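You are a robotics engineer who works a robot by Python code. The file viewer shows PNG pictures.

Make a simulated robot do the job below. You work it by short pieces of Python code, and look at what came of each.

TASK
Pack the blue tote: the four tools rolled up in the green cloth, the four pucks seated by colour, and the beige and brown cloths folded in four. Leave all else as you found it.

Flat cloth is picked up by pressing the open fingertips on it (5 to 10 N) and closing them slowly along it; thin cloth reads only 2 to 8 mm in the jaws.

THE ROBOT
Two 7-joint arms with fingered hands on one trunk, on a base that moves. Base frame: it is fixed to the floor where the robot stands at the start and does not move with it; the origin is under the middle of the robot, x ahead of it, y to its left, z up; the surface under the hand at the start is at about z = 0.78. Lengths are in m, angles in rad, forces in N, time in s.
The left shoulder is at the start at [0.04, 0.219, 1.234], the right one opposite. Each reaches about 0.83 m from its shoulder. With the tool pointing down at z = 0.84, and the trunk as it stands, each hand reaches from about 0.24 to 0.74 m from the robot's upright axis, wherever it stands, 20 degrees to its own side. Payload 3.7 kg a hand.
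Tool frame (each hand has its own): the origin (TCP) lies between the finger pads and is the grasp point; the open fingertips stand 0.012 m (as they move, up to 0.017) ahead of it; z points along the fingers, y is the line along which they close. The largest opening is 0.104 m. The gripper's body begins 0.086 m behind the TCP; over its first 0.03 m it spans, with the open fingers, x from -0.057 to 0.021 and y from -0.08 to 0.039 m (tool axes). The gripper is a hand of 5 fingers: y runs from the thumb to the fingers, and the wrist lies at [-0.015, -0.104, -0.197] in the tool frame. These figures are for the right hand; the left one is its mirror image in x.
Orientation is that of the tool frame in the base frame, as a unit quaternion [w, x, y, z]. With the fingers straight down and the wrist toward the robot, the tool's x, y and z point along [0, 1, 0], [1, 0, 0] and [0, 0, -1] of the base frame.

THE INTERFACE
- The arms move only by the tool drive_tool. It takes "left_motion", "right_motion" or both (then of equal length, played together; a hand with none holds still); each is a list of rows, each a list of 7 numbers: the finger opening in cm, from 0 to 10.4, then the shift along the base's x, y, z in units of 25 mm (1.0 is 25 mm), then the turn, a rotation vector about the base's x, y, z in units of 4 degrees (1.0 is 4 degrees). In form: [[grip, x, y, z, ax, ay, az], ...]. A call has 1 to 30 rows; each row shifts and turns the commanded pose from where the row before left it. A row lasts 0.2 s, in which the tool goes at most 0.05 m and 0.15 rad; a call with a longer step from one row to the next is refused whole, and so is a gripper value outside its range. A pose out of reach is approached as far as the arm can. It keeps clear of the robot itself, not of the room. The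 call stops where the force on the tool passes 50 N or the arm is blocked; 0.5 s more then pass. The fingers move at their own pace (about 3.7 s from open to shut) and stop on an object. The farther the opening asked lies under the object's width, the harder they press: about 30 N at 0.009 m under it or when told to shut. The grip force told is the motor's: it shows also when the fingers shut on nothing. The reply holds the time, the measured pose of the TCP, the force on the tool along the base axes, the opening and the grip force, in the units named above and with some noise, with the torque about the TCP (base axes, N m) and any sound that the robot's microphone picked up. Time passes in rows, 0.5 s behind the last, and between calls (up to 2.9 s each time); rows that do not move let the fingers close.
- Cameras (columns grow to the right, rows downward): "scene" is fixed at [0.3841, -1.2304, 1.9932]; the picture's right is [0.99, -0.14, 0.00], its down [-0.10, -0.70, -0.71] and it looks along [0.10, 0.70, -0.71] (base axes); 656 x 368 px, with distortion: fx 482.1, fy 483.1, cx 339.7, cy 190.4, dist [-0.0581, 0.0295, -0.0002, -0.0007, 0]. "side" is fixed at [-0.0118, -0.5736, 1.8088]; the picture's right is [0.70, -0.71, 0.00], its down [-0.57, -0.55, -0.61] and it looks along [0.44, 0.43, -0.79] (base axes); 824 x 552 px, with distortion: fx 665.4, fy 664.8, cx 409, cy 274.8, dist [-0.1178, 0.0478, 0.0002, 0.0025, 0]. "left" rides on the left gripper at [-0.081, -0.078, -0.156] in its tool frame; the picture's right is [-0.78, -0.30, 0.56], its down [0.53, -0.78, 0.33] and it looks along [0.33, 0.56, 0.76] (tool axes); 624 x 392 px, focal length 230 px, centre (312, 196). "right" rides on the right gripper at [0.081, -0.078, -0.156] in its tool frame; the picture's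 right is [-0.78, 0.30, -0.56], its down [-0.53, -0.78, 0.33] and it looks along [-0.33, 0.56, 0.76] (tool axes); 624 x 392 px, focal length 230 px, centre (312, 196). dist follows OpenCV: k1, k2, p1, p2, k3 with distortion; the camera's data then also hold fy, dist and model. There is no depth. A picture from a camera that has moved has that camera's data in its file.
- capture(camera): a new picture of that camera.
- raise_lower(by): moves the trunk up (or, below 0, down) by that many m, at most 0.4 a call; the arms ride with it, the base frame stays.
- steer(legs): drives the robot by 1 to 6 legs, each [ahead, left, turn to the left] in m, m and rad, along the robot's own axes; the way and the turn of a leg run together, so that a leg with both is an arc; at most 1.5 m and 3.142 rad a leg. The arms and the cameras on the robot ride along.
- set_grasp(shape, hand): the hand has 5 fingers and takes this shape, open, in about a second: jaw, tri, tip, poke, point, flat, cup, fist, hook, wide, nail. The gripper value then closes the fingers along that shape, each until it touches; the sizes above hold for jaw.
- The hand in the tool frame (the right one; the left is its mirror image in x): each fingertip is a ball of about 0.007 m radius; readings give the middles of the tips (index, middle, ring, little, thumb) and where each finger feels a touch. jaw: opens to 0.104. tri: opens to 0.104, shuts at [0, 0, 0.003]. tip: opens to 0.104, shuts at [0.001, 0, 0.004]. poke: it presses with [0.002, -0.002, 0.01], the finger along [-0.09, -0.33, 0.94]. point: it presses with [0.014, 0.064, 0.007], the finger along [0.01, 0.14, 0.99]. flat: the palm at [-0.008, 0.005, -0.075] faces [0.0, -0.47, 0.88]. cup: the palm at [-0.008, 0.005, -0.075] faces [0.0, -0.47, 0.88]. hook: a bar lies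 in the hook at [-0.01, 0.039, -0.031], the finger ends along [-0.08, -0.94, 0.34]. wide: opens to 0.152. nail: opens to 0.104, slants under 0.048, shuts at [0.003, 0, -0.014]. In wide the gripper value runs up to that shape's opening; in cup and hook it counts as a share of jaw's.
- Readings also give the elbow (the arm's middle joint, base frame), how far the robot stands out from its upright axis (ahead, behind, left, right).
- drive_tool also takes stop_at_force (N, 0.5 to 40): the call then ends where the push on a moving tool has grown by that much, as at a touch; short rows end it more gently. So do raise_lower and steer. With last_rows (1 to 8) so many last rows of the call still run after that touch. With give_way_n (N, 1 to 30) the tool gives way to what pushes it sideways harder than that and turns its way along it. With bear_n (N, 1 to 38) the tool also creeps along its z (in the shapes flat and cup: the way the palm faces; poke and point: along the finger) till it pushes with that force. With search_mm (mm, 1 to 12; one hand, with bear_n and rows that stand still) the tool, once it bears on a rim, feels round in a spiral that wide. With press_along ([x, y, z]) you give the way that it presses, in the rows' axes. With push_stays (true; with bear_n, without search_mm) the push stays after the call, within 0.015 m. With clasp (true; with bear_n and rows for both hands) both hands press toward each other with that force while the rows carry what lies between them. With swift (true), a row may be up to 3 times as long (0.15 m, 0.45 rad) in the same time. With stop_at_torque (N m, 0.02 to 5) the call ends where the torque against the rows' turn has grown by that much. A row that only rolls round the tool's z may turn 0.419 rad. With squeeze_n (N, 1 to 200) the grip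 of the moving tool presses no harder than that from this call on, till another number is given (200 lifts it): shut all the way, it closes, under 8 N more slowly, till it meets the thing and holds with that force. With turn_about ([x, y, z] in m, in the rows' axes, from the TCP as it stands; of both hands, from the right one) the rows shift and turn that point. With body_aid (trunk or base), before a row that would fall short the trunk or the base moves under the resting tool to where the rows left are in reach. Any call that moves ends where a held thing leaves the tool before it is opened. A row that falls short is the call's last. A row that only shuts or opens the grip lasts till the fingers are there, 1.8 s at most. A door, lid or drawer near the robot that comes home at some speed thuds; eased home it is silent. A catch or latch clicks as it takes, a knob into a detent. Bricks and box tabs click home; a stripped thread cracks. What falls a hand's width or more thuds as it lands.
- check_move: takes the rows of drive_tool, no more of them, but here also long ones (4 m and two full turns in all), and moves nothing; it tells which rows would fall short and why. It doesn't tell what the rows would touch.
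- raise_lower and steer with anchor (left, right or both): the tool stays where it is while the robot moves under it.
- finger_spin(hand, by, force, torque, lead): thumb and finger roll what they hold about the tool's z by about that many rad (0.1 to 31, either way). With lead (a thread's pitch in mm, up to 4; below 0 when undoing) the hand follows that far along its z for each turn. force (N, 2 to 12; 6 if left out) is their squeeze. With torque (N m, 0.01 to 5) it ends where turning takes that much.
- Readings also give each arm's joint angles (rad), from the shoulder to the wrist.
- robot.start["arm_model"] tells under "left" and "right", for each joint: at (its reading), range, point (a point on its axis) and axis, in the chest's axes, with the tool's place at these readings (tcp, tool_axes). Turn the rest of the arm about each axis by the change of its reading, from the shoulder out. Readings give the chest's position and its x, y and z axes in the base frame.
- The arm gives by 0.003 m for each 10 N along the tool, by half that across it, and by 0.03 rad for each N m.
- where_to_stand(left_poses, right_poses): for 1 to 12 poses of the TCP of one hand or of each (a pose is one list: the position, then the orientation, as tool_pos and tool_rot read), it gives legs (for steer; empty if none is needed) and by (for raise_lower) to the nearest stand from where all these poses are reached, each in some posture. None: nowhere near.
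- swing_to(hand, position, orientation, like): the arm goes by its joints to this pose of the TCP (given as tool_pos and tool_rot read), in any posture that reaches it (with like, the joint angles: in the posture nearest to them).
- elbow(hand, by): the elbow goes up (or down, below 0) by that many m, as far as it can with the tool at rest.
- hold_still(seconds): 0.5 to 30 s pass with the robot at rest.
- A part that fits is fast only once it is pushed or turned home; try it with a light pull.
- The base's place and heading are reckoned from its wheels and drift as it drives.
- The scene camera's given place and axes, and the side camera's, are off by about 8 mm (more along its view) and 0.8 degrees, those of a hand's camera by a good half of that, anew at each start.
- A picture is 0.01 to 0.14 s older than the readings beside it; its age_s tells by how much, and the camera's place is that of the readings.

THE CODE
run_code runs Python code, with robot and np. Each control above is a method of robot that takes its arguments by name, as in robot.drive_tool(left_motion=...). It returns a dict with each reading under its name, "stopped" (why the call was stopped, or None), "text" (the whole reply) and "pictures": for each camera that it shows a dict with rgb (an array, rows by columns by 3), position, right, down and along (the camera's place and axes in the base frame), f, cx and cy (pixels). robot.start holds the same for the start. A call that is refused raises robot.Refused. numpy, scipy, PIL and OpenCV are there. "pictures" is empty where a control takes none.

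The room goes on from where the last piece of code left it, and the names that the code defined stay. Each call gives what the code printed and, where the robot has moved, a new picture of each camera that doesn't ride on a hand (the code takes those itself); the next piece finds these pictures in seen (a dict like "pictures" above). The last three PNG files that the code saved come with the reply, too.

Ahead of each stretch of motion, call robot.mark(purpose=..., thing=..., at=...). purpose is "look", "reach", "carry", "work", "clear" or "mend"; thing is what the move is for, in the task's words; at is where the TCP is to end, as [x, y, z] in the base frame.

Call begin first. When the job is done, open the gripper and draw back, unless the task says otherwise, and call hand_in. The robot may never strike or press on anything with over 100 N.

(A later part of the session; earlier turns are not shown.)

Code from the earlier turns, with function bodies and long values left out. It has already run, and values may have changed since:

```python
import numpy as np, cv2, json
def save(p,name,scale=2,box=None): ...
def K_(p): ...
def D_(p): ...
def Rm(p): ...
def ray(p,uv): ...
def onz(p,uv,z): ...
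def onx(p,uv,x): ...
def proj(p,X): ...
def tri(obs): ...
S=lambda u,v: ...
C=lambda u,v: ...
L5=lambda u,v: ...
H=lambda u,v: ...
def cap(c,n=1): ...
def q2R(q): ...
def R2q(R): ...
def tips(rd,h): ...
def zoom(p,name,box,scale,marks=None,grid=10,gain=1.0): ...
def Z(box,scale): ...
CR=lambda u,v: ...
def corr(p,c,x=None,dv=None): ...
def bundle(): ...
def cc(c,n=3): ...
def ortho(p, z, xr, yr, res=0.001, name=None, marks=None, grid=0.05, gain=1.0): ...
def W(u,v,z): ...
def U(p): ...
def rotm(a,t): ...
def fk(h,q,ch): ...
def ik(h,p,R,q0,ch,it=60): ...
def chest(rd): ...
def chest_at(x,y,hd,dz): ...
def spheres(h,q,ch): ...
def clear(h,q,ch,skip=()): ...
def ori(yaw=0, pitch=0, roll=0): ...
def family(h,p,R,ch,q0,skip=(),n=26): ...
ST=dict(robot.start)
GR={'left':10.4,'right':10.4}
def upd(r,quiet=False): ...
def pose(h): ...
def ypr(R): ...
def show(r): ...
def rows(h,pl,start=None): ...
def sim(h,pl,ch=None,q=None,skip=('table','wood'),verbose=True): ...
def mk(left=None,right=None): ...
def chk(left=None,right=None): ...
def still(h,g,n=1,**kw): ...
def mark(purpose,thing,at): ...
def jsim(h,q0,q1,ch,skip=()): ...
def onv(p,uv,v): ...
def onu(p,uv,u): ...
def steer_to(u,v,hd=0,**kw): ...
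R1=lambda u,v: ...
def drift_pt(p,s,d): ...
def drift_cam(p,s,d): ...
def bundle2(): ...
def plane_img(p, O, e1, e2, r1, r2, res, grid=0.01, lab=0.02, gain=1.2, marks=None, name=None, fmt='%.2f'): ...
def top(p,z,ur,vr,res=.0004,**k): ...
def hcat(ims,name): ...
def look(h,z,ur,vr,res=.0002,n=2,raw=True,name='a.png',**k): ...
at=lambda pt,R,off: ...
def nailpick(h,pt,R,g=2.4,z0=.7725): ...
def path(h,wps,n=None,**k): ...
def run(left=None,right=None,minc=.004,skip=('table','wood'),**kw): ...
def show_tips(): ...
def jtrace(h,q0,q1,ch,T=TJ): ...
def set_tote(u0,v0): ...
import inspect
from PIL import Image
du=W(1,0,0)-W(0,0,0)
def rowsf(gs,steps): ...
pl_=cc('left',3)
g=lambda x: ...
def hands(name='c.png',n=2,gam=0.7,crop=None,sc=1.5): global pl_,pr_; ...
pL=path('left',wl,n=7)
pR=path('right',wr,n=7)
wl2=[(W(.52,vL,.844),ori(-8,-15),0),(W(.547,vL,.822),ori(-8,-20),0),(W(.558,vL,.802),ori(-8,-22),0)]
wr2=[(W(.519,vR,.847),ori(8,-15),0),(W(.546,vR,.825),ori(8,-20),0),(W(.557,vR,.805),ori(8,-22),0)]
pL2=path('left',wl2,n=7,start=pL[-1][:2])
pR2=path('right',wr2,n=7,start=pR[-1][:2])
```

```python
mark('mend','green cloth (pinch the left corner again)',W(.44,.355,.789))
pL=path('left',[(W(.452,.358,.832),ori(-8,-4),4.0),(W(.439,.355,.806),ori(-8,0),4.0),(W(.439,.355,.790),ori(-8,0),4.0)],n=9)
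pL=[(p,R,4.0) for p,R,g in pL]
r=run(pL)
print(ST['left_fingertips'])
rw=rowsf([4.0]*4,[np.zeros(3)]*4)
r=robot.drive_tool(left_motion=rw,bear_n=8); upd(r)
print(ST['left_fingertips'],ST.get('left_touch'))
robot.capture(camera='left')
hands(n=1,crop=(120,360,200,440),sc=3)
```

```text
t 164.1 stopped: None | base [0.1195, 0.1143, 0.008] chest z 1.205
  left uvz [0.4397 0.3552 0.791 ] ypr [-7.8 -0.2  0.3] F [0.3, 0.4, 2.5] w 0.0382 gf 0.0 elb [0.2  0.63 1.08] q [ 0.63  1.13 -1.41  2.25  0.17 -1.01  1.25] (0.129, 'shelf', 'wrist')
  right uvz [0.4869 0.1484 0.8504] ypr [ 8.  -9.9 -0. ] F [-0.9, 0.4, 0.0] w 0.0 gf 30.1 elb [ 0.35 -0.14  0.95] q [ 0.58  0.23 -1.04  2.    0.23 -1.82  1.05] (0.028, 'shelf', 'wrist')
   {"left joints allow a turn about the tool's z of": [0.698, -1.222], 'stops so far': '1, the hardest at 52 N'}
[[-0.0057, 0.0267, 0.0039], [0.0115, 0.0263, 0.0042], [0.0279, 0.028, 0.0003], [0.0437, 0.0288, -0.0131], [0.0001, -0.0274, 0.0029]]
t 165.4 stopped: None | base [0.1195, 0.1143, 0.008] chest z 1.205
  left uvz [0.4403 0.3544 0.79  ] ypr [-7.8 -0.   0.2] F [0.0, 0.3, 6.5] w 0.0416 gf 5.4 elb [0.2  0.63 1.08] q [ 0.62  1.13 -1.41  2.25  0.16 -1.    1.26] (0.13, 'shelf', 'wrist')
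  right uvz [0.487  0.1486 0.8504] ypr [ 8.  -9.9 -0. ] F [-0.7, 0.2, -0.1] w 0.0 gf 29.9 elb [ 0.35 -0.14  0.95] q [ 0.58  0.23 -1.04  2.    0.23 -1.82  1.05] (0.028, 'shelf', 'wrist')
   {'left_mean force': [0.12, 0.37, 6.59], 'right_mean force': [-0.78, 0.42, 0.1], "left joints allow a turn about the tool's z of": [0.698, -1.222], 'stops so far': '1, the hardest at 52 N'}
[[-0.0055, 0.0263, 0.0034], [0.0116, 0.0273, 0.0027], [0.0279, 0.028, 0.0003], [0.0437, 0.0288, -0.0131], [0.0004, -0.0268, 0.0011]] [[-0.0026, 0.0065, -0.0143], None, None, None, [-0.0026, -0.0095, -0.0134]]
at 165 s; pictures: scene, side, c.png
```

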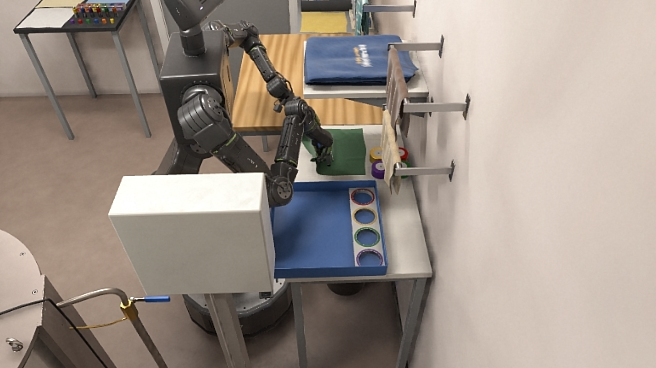

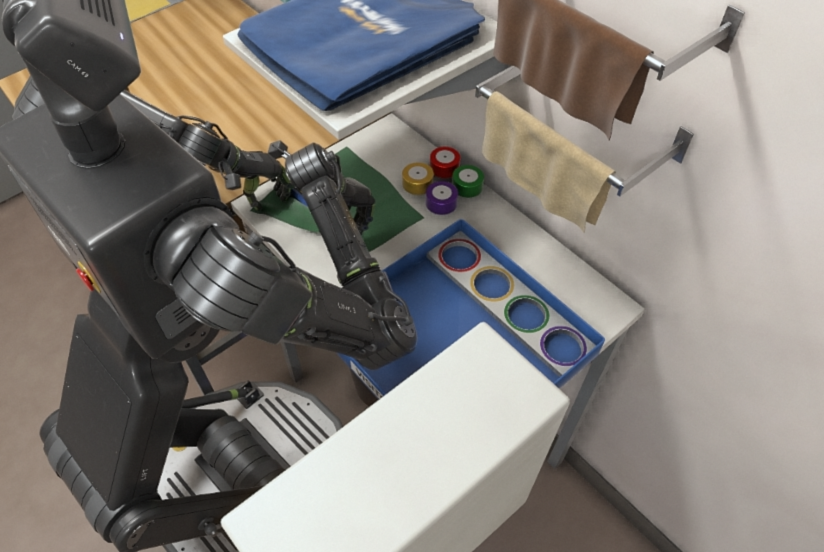

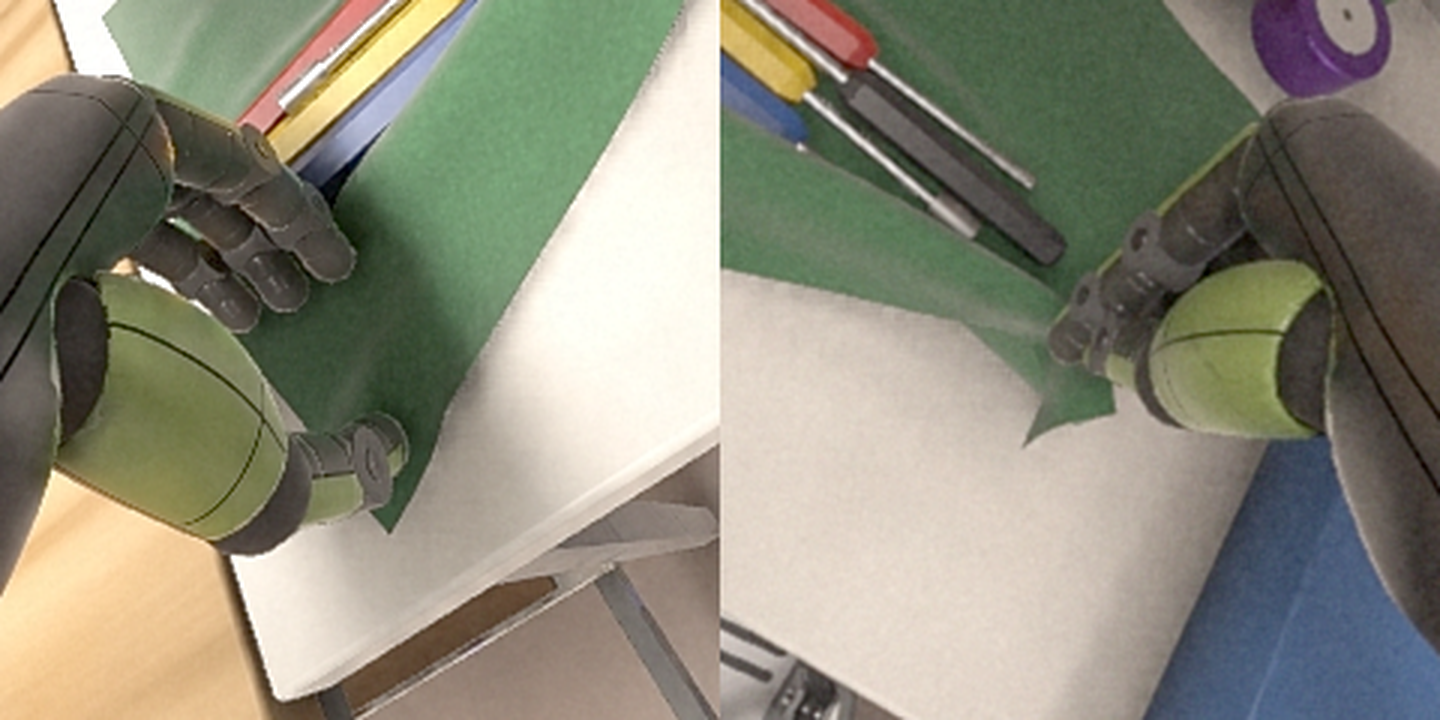

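```python
st=[du*0.0015]*6+[np.zeros(3)]*4
rw=rowsf([0]*10,st)
r=robot.drive_tool(left_motion=rw,bear_n=8); upd(r); GR['left']=0
print(ST['left_fingertips'],ST.get('left_touch'))
robot.capture(camera='left')
hands(n=1,crop=(120,360,200,440),sc=3)
```

```text
t 167.7 stopped: None | base [0.1195, 0.1144, 0.008] chest z 1.205
  left uvz [0.4497 0.3557 0.79  ] ypr [-7.8 -0.   0.2] F [0.3, 1.4, 8.6] w 0.0028 gf 30.2 elb [0.21 0.62 1.08] q [ 0.64  1.12 -1.4   2.22  0.19 -0.99  1.24] (0.124, 'shelf', 'wrist')
  right uvz [0.487  0.1488 0.8505] ypr [ 8.  -9.9 -0. ] F [-0.7, 0.6, -0.1] w 0.0 gf 29.5 elb [ 0.35 -0.14  0.95] q [ 0.58  0.23 -1.04  2.    0.23 -1.82  1.05] (0.028, 'shelf', 'wrist')
   {'left_mean force': [-0.4, 0.48, 8.88], 'right_mean force': [-0.68, 0.42, -0.01], "left joints allow a turn about the tool's z of": [0.698, -1.222], 'stops so far': '1, the hardest at 52 N'}
[[-0.0062, 0.0112, 0.0039], [0.0111, 0.0026, -0.0003], [0.0283, 0.0042, -0.0003], [0.0428, 0.0059, -0.0121], [-0.0016, 0.0066, -0.003]] [[-0.0026, 0.0065, -0.0143], None, None, None, [-0.0026, -0.0095, -0.0134]]
at 168 s; pictures: scene, side, c.png
```

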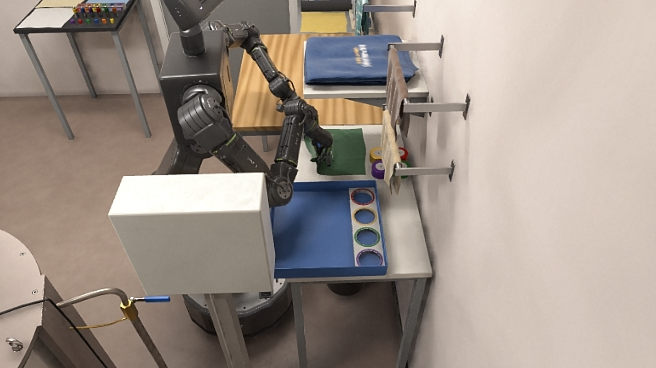

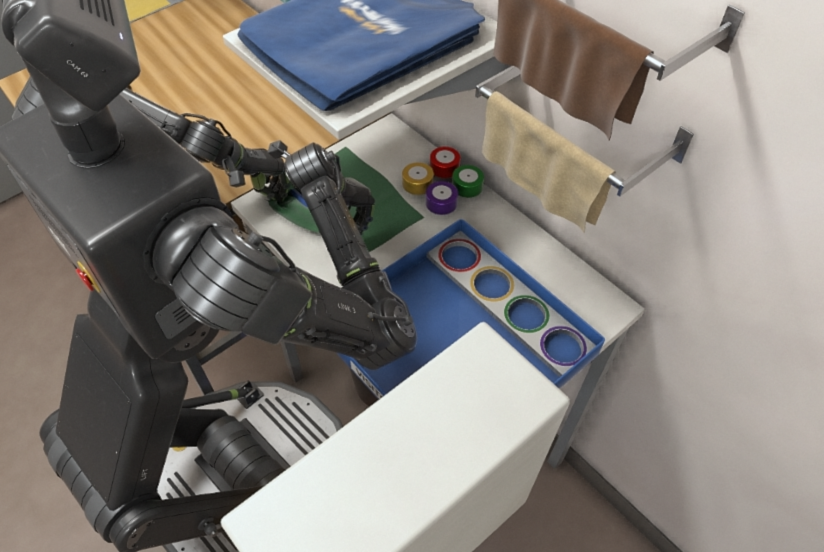

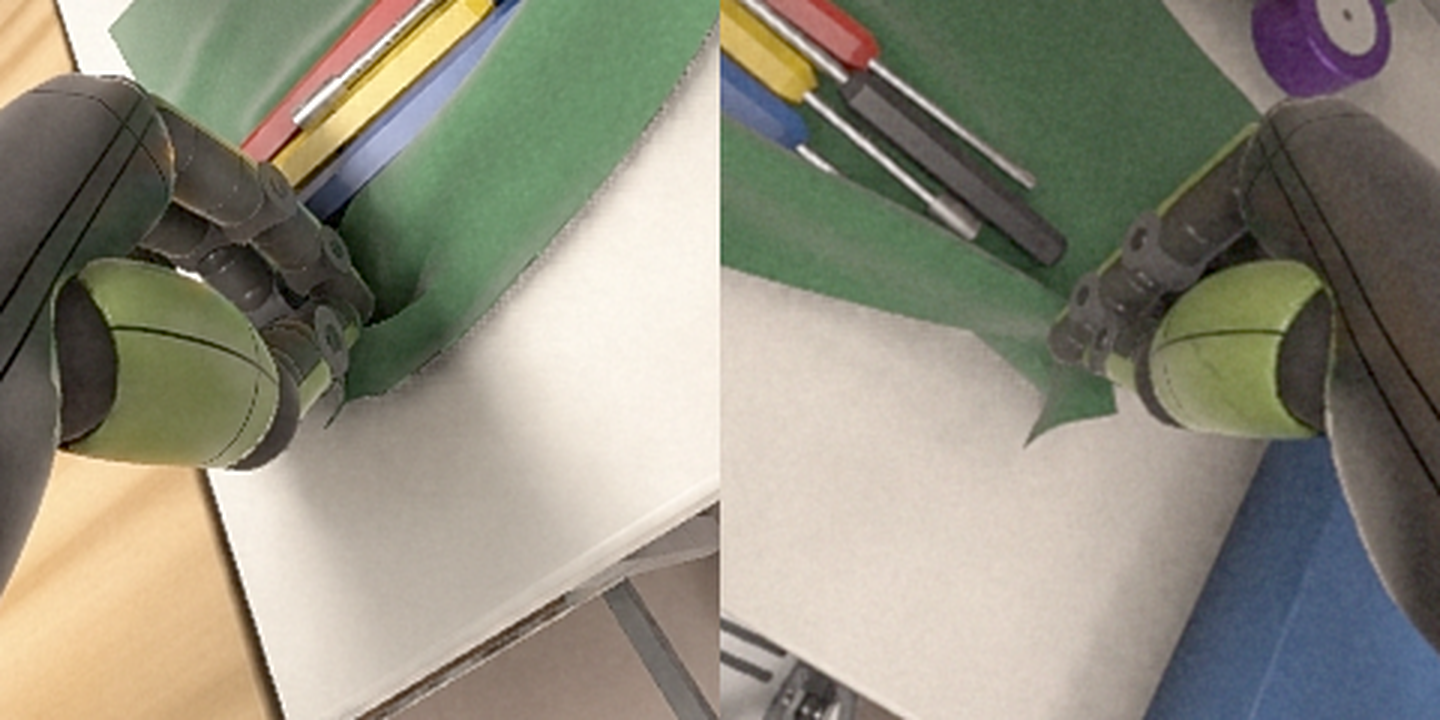

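```python
for k in ['left_touch','right_touch']: ST.pop(k,None)
mark('work','green cloth (roll the near edge over the tools)',W(.556,.15,.808))
wl=[(W(.452,.359,.808),ori(-8,-2),0),(W(.466,.365,.828),ori(-8,-6),0),(W(.487,.370,.838),ori(-8,-10),0)]
pL=path('left',wl,n=6)
r=run(pL)
print(ST['left_fingertips'])
robot.capture(camera='left')
hands(n=1)
```

```text
t 169.0 stopped: stopped in row 4 (left hand): the held thing left the tool; the commanded pose is now the measured one | base [0.1195, 0.1143, 0.008] chest z 1.2047
  left uvz [0.4658 0.3644 0.8247] ypr [-8.  -6.7  0.3] F [0.1, 0.4, -0.3] w 0.0 gf 29.8 elb [0.23 0.63 1.1 ] q [ 0.8   1.12 -1.36  2.22  0.54 -1.08  1.06] (0.067, 'shelf', 'wrist')
  right uvz [0.4875 0.1485 0.8502] ypr [ 8.  -9.9 -0. ] F [-0.7, 0.4, 0.0] w 0.0 gf 29.5 elb [ 0.35 -0.14  0.95] q [ 0.58  0.23 -1.04  2.    0.22 -1.82  1.05] (0.028, 'shelf', 'wrist')
   {"left joints allow a turn about the tool's z of": [3.84, -1.92], 'stops so far': '1, the hardest at 52 N', 'stopped in row 4 (left hand)': 'the held thing left the tool; the commanded pose is now the measured one'}
[[-0.009, 0.0075, 0.0041], [0.0111, -0.0005, 0.0005], [0.0288, 0.0031, 0.0004], [0.0427, 0.0045, -0.0119], [-0.0013, 0.0094, -0.0047]]
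at 169 s; pictures: scene, side, c.png
```

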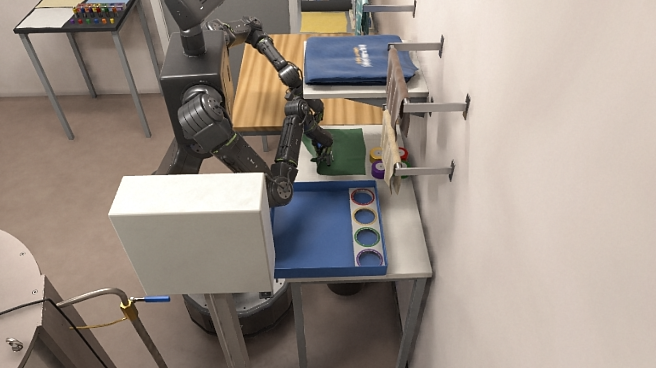

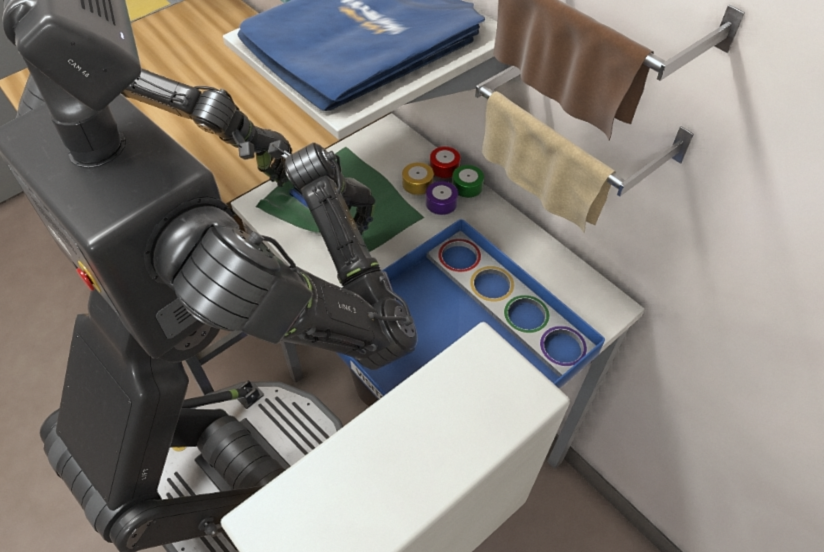

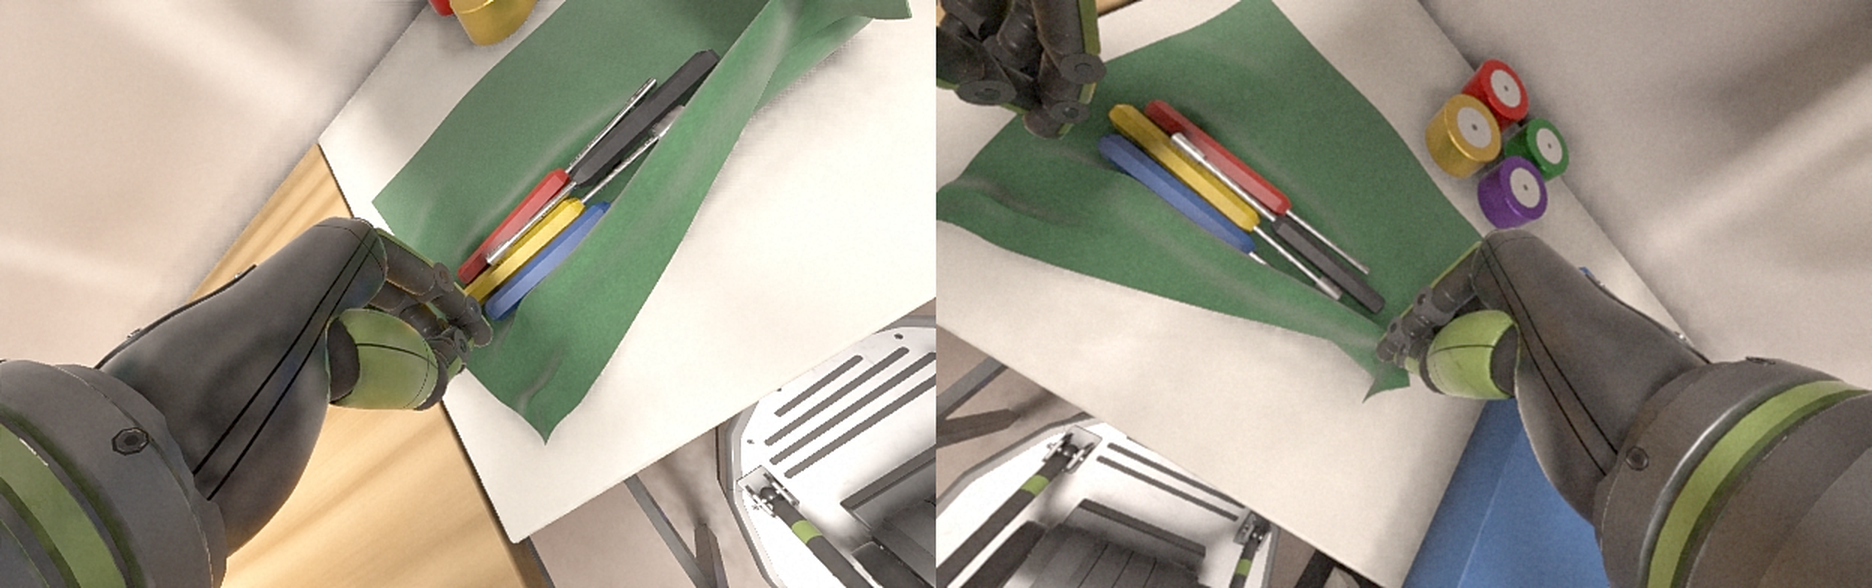

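```python
hands(n=3,crop=(120,360,200,440),sc=3)
a=top(pl_,0.779,(0.37,0.60),(0.20,0.43),0.0003,name='a.png')
print(robot.start['text'])
```

```text
t: 0.0
left_tool_pos: [0.4279, 0.0308, 1.0019]
left_tool_rot: [-0.001, 0.704, 0.71, 0.002]
left_ft_force: [0.0, 0.0, 0.0]
left_moment: [0.0, 0.0, 0.0]
left_grip_width: 0.1036
left_finger_force: 0.1
left_shape: jaw
left_fingertips: [[-0.0064, 0.0577, 0.0035], [0.0117, 0.0588, 0.0034], [0.028, 0.0604, -0.0005], [0.0432, 0.0567, -0.0185], [0.0003, -0.0594, 0.0017]]
left_joint angles: [1.031, 0.367, -1.147, 2.129, 0.527, -1.918, 1.314]
left_elbow: [0.3041, 0.3161, 1.0859]
right_tool_pos: [0.4705, -0.3549, 1.0919]
right_tool_rot: [0.003, 0.706, 0.708, 0.001]
right_ft_force: [0.0, 0.0, 0.0]
right_moment: [0.0, 0.0, 0.0]
right_grip_width: 0.1036
right_finger_force: 0.1
right_shape: jaw
right_fingertips: [[0.0057, 0.0584, 0.0028], [-0.0113, 0.0585, 0.0044], [-0.0276, 0.0594, 0.0003], [-0.0429, 0.0571, -0.0182], [0.0001, -0.0581, 0.0024]]
right_joint angles: [-0.504, 1.911, 0.513, 2.018, 1.388, -0.916, 0.771]
right_elbow: [0.1109, -0.5149, 1.3267]
trunk travel left (down, up): [-0.471, 0.0]
robot x, y, heading: [0.0005, -0.001, 0.0]
stands out: [0.54, 0.29, 0.38, 0.59]
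chest position: [0.0027, -0.0021, 1.2336]
chest axes: [[1.0, 0.0, -0.0021], [0.0, 1.0, 0.0015], [0.0021, -0.0015, 1.0]]
at 169 s; pictures: c.png, a.png
```

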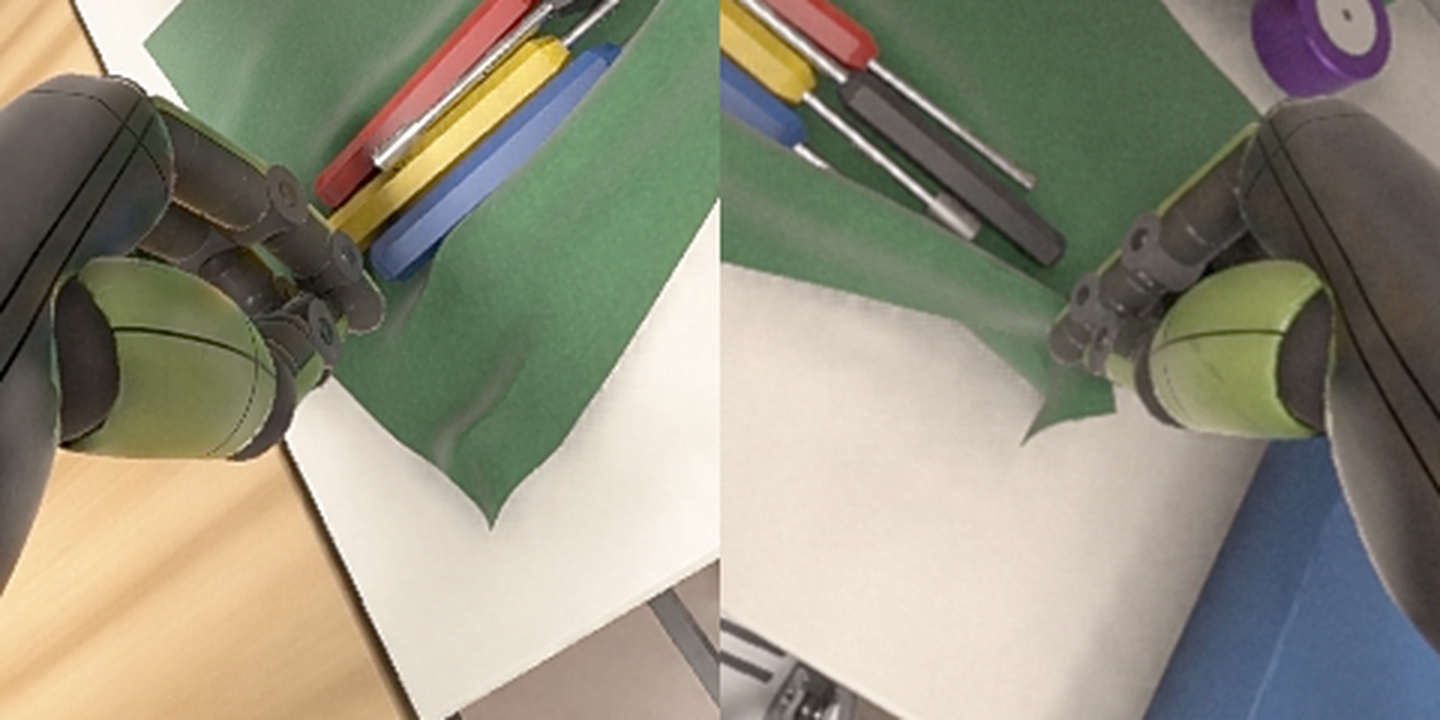

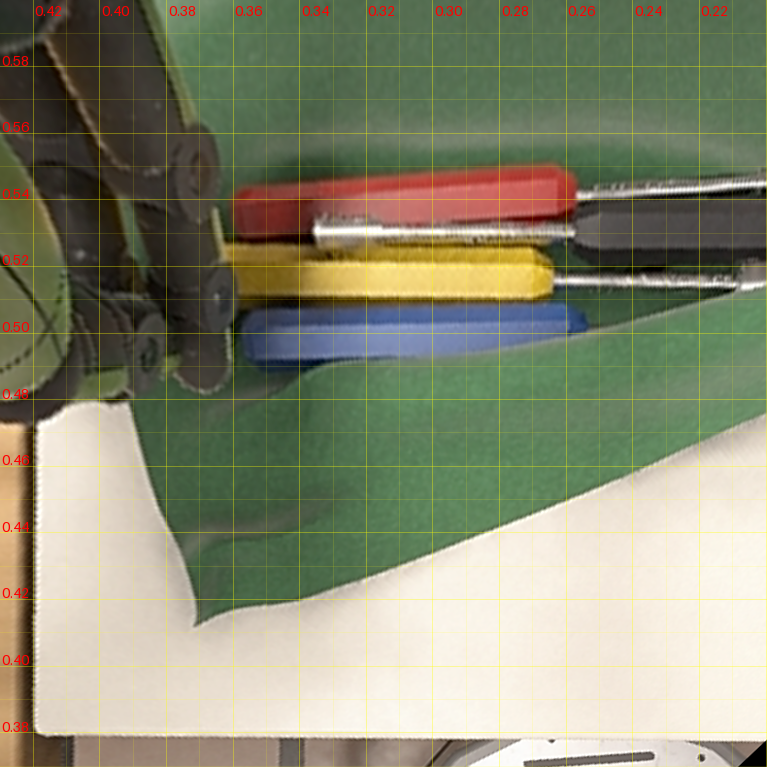

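```python
mark('mend','green cloth (pinch the left corner again)',W(.447,.353,.789))
pL=path('left',[(W(.452,.356,.815),ori(-8,-2),3.4),(W(.446,.353,.803),ori(-8,0),3.4),(W(.446,.353,.790),ori(-8,0),3.4)],n=8)
pL=[(p,R,3.4) for p,R,g in pL]
r=run(pL,squeeze_n=7)
print(ST['left_fingertips'])
st=[np.zeros(3)]*3+[du*0.001]*5+[np.zeros(3)]*7
rw=rowsf([3.4]*3+[0]*12,st)
r=robot.drive_tool(left_motion=rw,bear_n=6,squeeze_n=7); upd(r); GR['left']=0
print(ST['left_fingertips'],r.get('left_touch'))
robot.capture(camera='left')
hands(n=1,crop=(120,360,200,440),sc=3)
```

```text
t 171.1 stopped: None | base [0.1195, 0.1143, 0.008] chest z 1.2048
  left uvz [0.4456 0.3527 0.7904] ypr [-8.  -0.1 -0.2] F [0.1, 0.2, 1.4] w 0.034 gf 0.1 elb [0.21 0.62 1.08] q [ 0.62  1.12 -1.39  2.23  0.19 -1.    1.23] (0.126, 'shelf', 'wrist')
  right uvz [0.487  0.1485 0.8504] ypr [ 8.  -9.9 -0. ] F [-0.7, 0.3, 0.1] w 0.0 gf 30.2 elb [ 0.35 -0.14  0.95] q [ 0.58  0.23 -1.04  2.    0.23 -1.82  1.05] (0.028, 'shelf', 'wrist')
   {"left joints allow a turn about the tool's z of": [0.698, -1.222], 'stops so far': '1, the hardest at 52 N'}
[[-0.0057, 0.0232, 0.0047], [0.0101, 0.024, 0.0029], [0.0275, 0.0236, -0.0002], [0.0434, 0.0267, -0.0125], [0.0002, -0.0248, 0.0032]]
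t 174.3 stopped: None | base [0.1195, 0.1143, 0.008] chest z 1.2047
  left uvz [0.4512 0.352  0.7908] ypr [-8.2  0.  -0.2] F [-0.4, -0.9, 6.2] w 0.0 gf 7.0 elb [0.21 0.62 1.08] q [ 0.63  1.11 -1.38  2.22  0.21 -0.99  1.22] (0.123, 'shelf', 'wrist')
  right uvz [0.4869 0.1484 0.8504] ypr [ 8.  -9.9 -0. ] F [-0.7, 0.7, 0.2] w 0.0 gf 29.9 elb [ 0.35 -0.14  0.95] q [ 0.58  0.23 -1.04  2.    0.23 -1.82  1.05] (0.028, 'shelf', 'wrist')
   {'left_mean force': [-0.31, -0.48, 6.11], 'right_mean force': [-0.6, 0.7, 0.23], "left joints allow a turn about the tool's z of": [0.698, -1.222], 'stops so far': '1, the hardest at 52 N'}
[[-0.006, 0.0041, 0.0045], [0.0109, 0.0028, 0.0045], [0.0282, -0.0003, 0.001], [0.0431, 0.0014, -0.0118], [0.0, -0.0085, 0.0039]] None
at 174 s; pictures: scene, side, c.png
```

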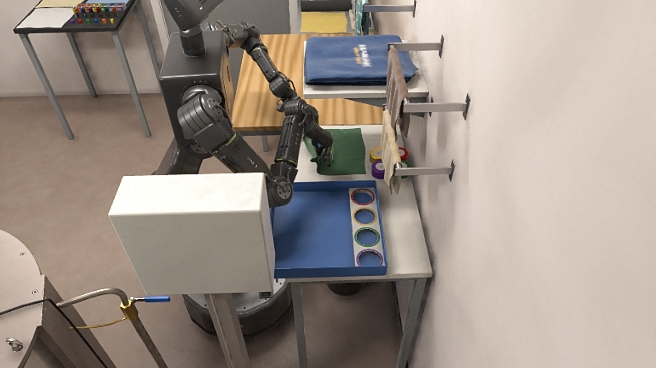

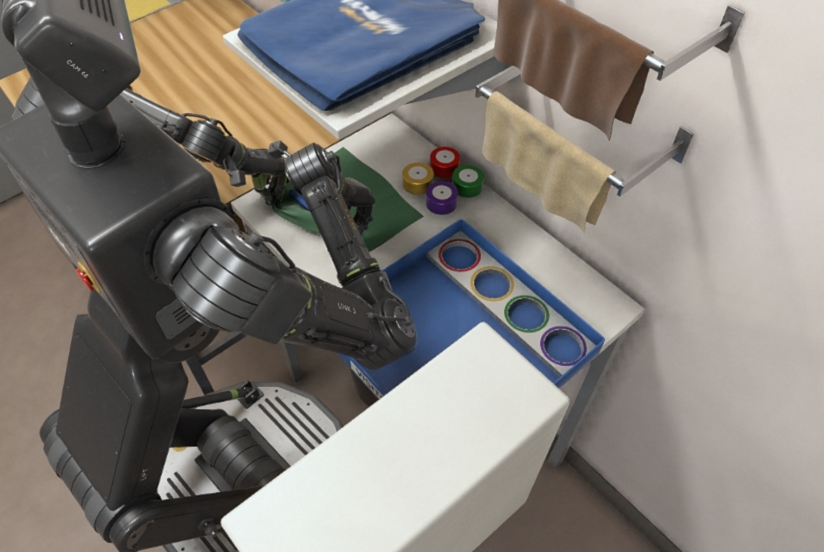

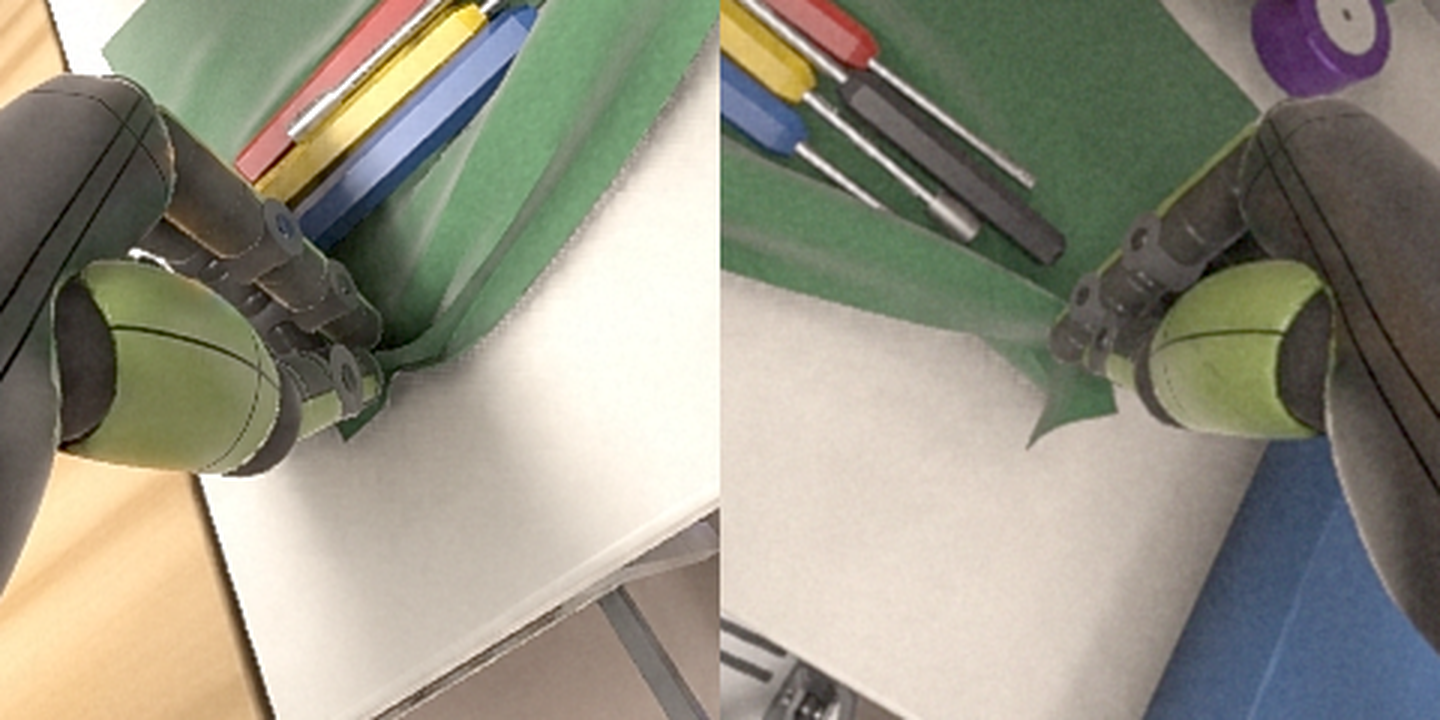

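```python
mark('work','green cloth (roll the near edge over the tools)',W(.556,.15,.808))
wl=[(W(.454,.356,.808),ori(-8,-2),0),(W(.467,.362,.827),ori(-8,-6),0),(W(.487,.366,.838),ori(-8,-10),0)]
pL=path('left',wl,n=8)
r=run(pL)
print(ST['left_fingertips'])
robot.capture(camera='left')
hands(n=1)
```

```text
t 176.5 stopped: None | base [0.1195, 0.1143, 0.008] chest z 1.2048
  left uvz [0.4866 0.3671 0.8349] ypr [-7.6 -9.7 -0.1] F [0.3, 0.0, 0.2] w 0.0 gf 3.0 elb [0.24 0.62 1.1 ] q [ 0.86  1.08 -1.32  2.14  0.7  -1.13  0.96] (0.045, 'shelf', 'wrist')
  right uvz [0.487  0.1485 0.8504] ypr [ 8.  -9.9 -0. ] F [-0.5, 0.4, 0.1] w 0.0 gf 29.6 elb [ 0.35 -0.14  0.95] q [ 0.58  0.23 -1.04  2.    0.22 -1.82  1.05] (0.027, 'shelf', 'wrist')
   {"left joints allow a turn about the tool's z of": [3.665, -2.094], 'stops so far': '1, the hardest at 52 N'}
[[-0.0068, 0.0046, 0.0049], [0.0109, 0.0028, 0.0045], [0.028, 0.0035, 0.0011], [0.0413, 0.0057, -0.0119], [0.0014, -0.0042, 0.0026]]
at 176 s; pictures: scene, side, c.png
```

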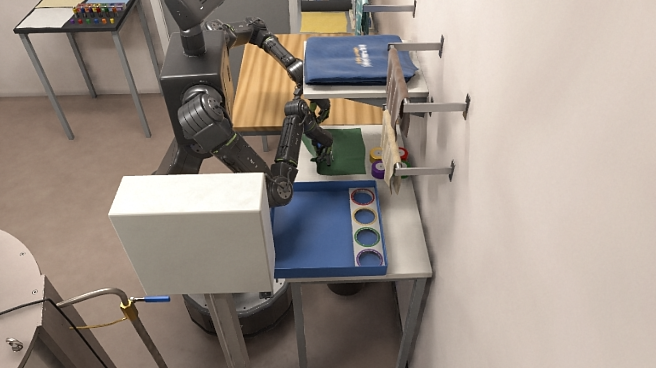

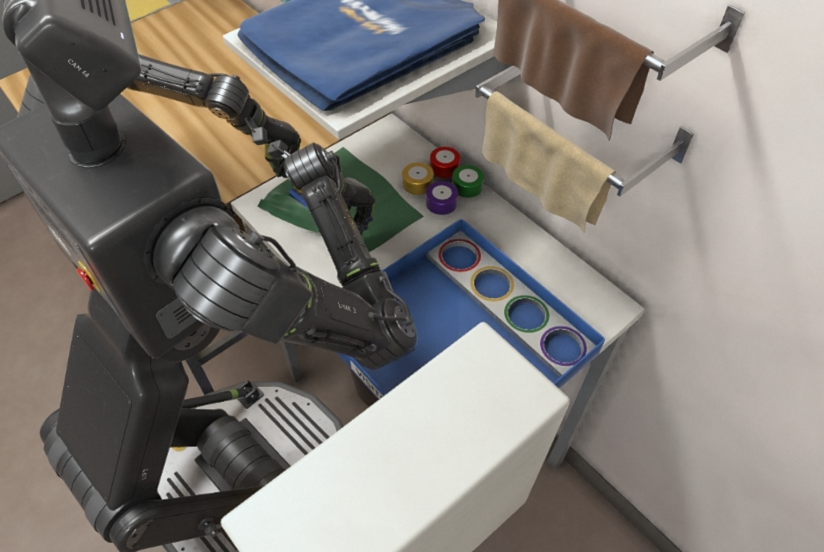

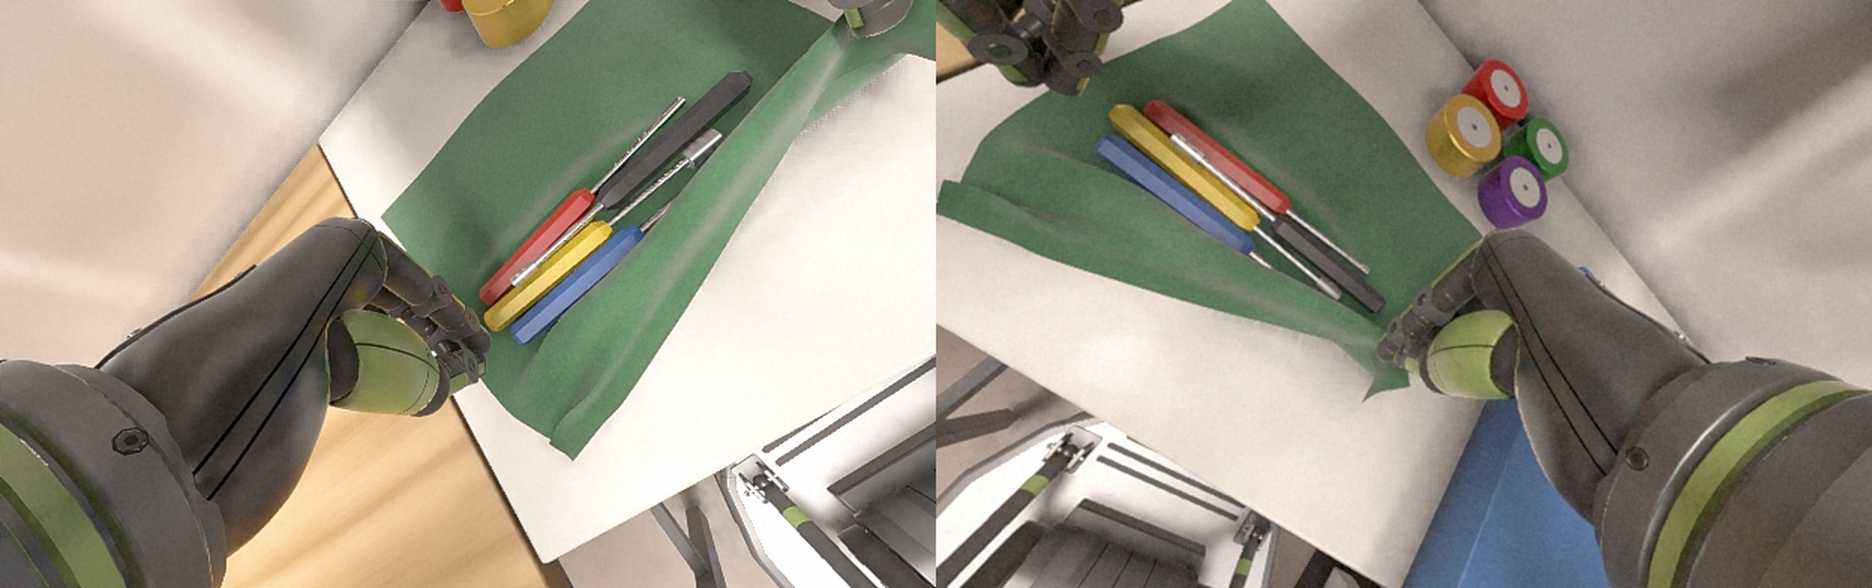

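```python
pl_=cc('left',6); pr_=cc('right',6); pd=cc('side',6); ps=cc('scene',6)
def crop(p,box,sc,gam=0.6):
    x0,y0,x1,y1=box; A=np.asarray(p['rgb']).astype(float)[y0:y1,x0:x1]
    return Image.fromarray((255*(np.clip(A,0,255)/255)**gam).astype(np.uint8)).resize((int((x1-x0)*sc),int((y1-y0)*sc)),Image.LANCZOS)
hcat([crop(pl_,(484,0,624,140),6),crop(pr_,(260,170,400,310),6)],'a.png')
hcat([crop(pl_,(300,170,460,330),5),crop(pr_,(0,60,160,220),5)],'b.png')
hcat([crop(pd,(240,130,440,270),5),crop(ps,(285,110,385,190),8.75)],'c.png')
```

```text
at 176 s; pictures: a.png, b.png, c.png
```

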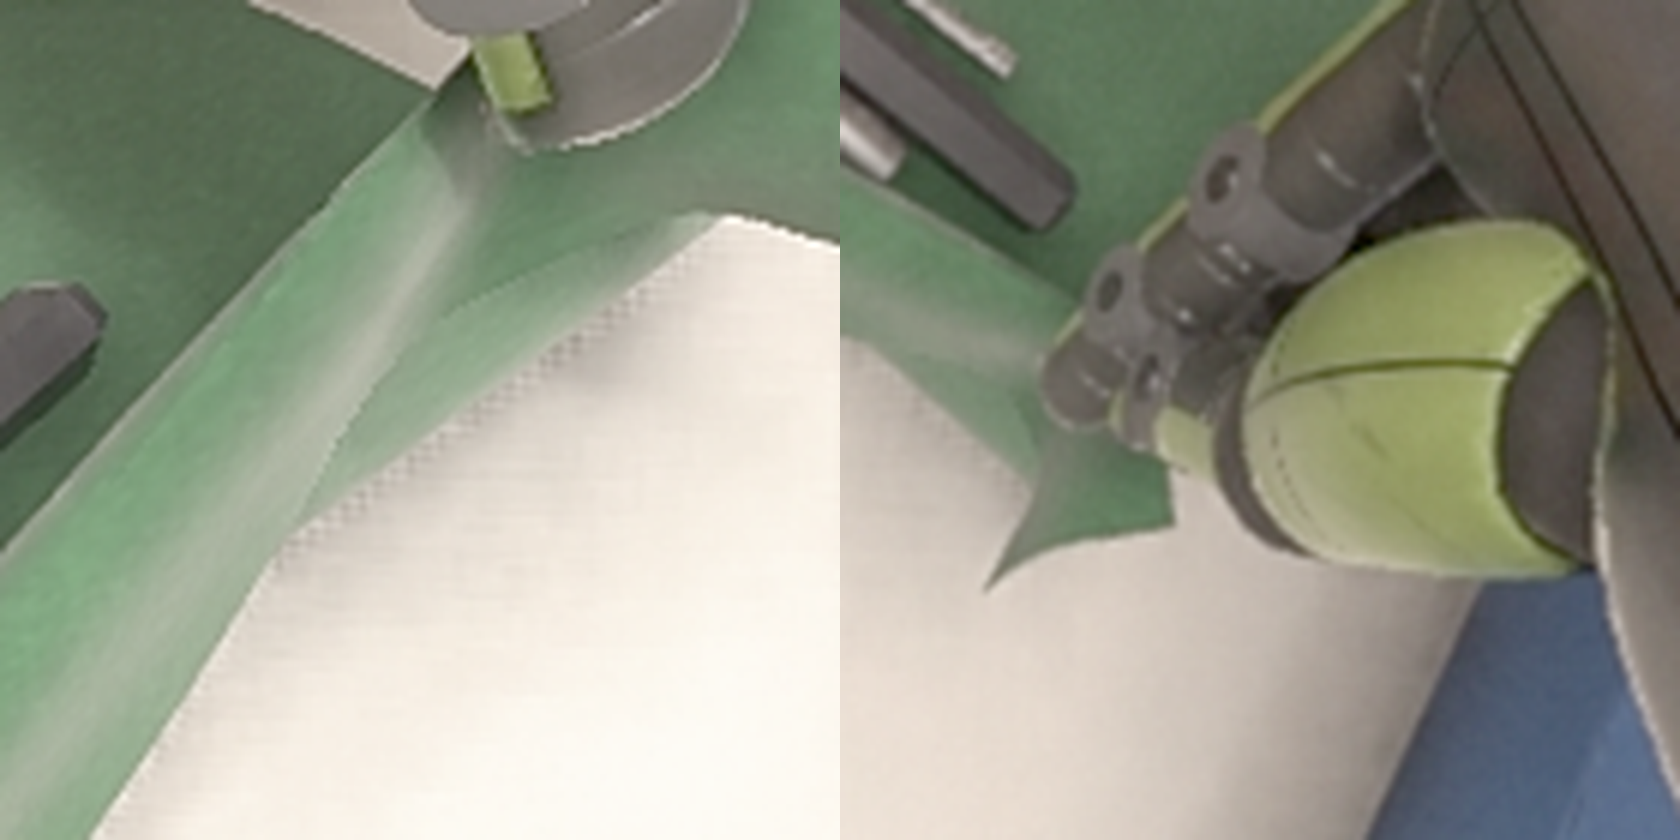

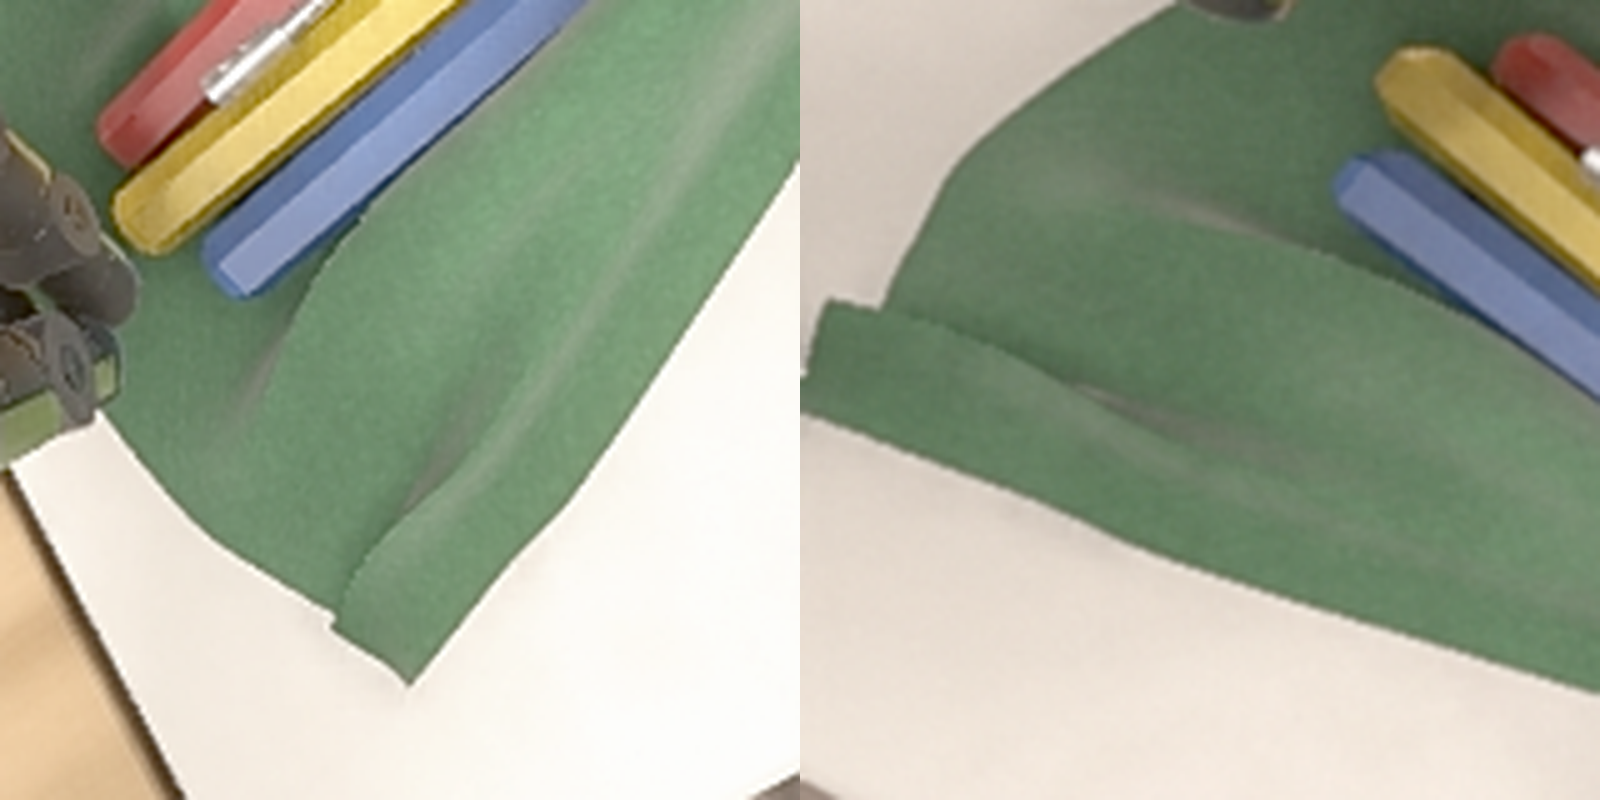

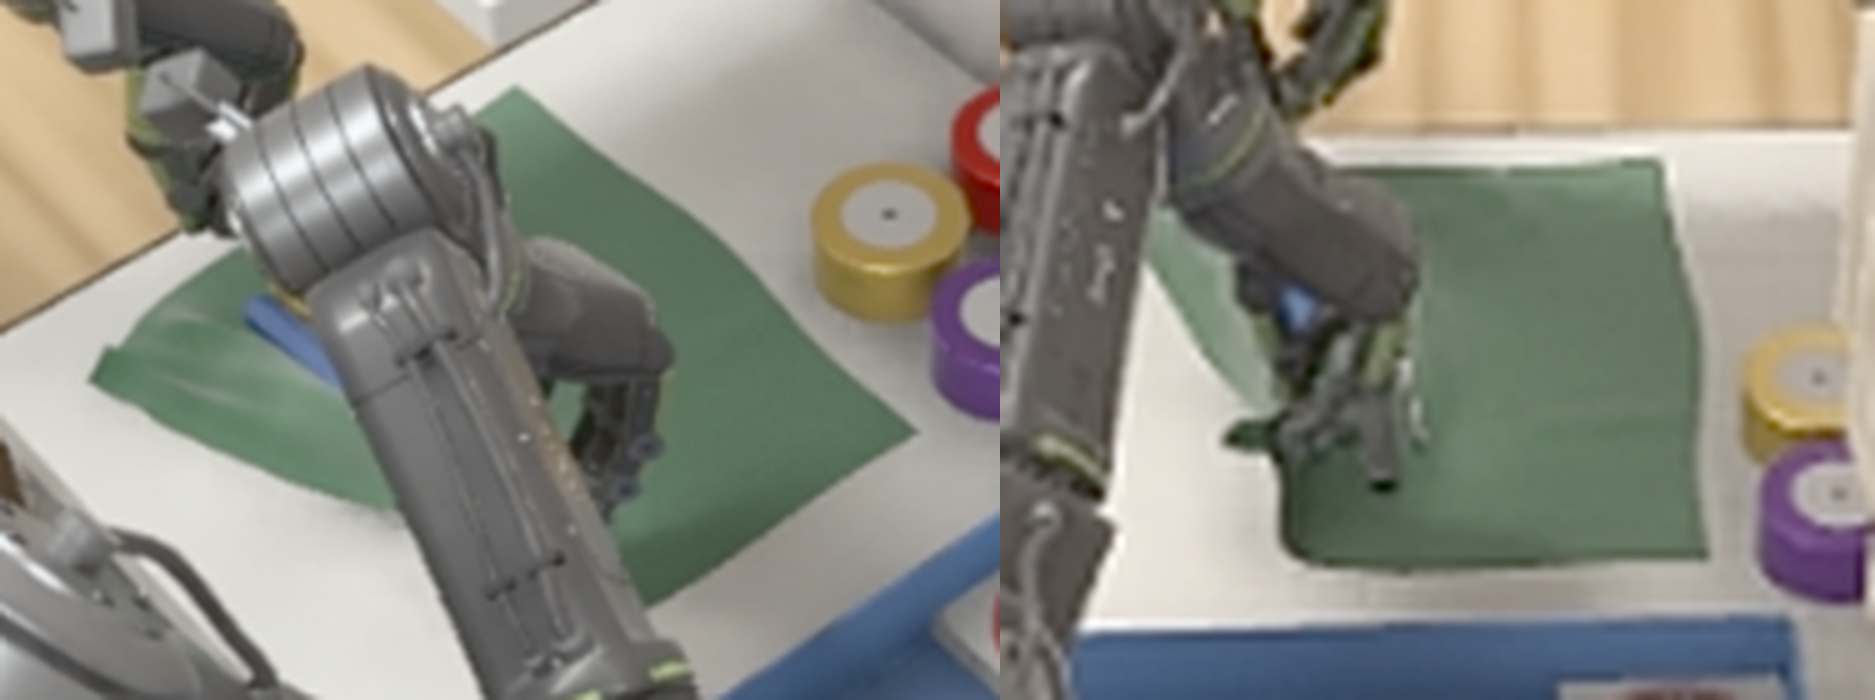

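```python
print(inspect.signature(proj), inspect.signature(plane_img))
def green(p,P):
    px=np.array([proj(p,x) for x in P]); A=np.asarray(p['rgb']).astype(float)
    from scipy.ndimage import map_coordinates
    c=np.stack([map_coordinates(A[...,k],[px[:,1],px[:,0]],order=1) for k in range(3)],1)
    return c
us=np.arange(0.385,0.50,0.0005)
for v in [0.36,0.34,0.32,0.30,0.28,0.26]:
    out=[]
    for p in (pl_,pr_,pd):
        c=green(p,[W(u,v,0.778) for u in us])
        f=(c[:,1]-c[:,0])/(c.sum(1)+1)
        i=np.argmax(f>0.03)
        out.append(us[i])
    print(v,np.round(out,4))
for p in (pl_,pr_,pd): print(np.round(U(np.array(p['position'])),3))
a=top(pl_,0.779,(0.37,0.60),(0.20,0.43),0.0003,name='a.png')
b=top(pd,0.779,(0.37,0.60),(0.20,0.43),0.0003,name='b.png')
```

```text
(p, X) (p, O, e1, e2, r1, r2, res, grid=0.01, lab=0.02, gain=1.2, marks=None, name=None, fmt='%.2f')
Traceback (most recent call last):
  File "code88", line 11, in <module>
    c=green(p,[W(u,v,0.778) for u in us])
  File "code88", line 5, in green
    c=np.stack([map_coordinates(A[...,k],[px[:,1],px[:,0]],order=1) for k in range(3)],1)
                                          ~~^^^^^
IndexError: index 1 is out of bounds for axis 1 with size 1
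at 176 s; pictures: none, as the robot has not moved
```

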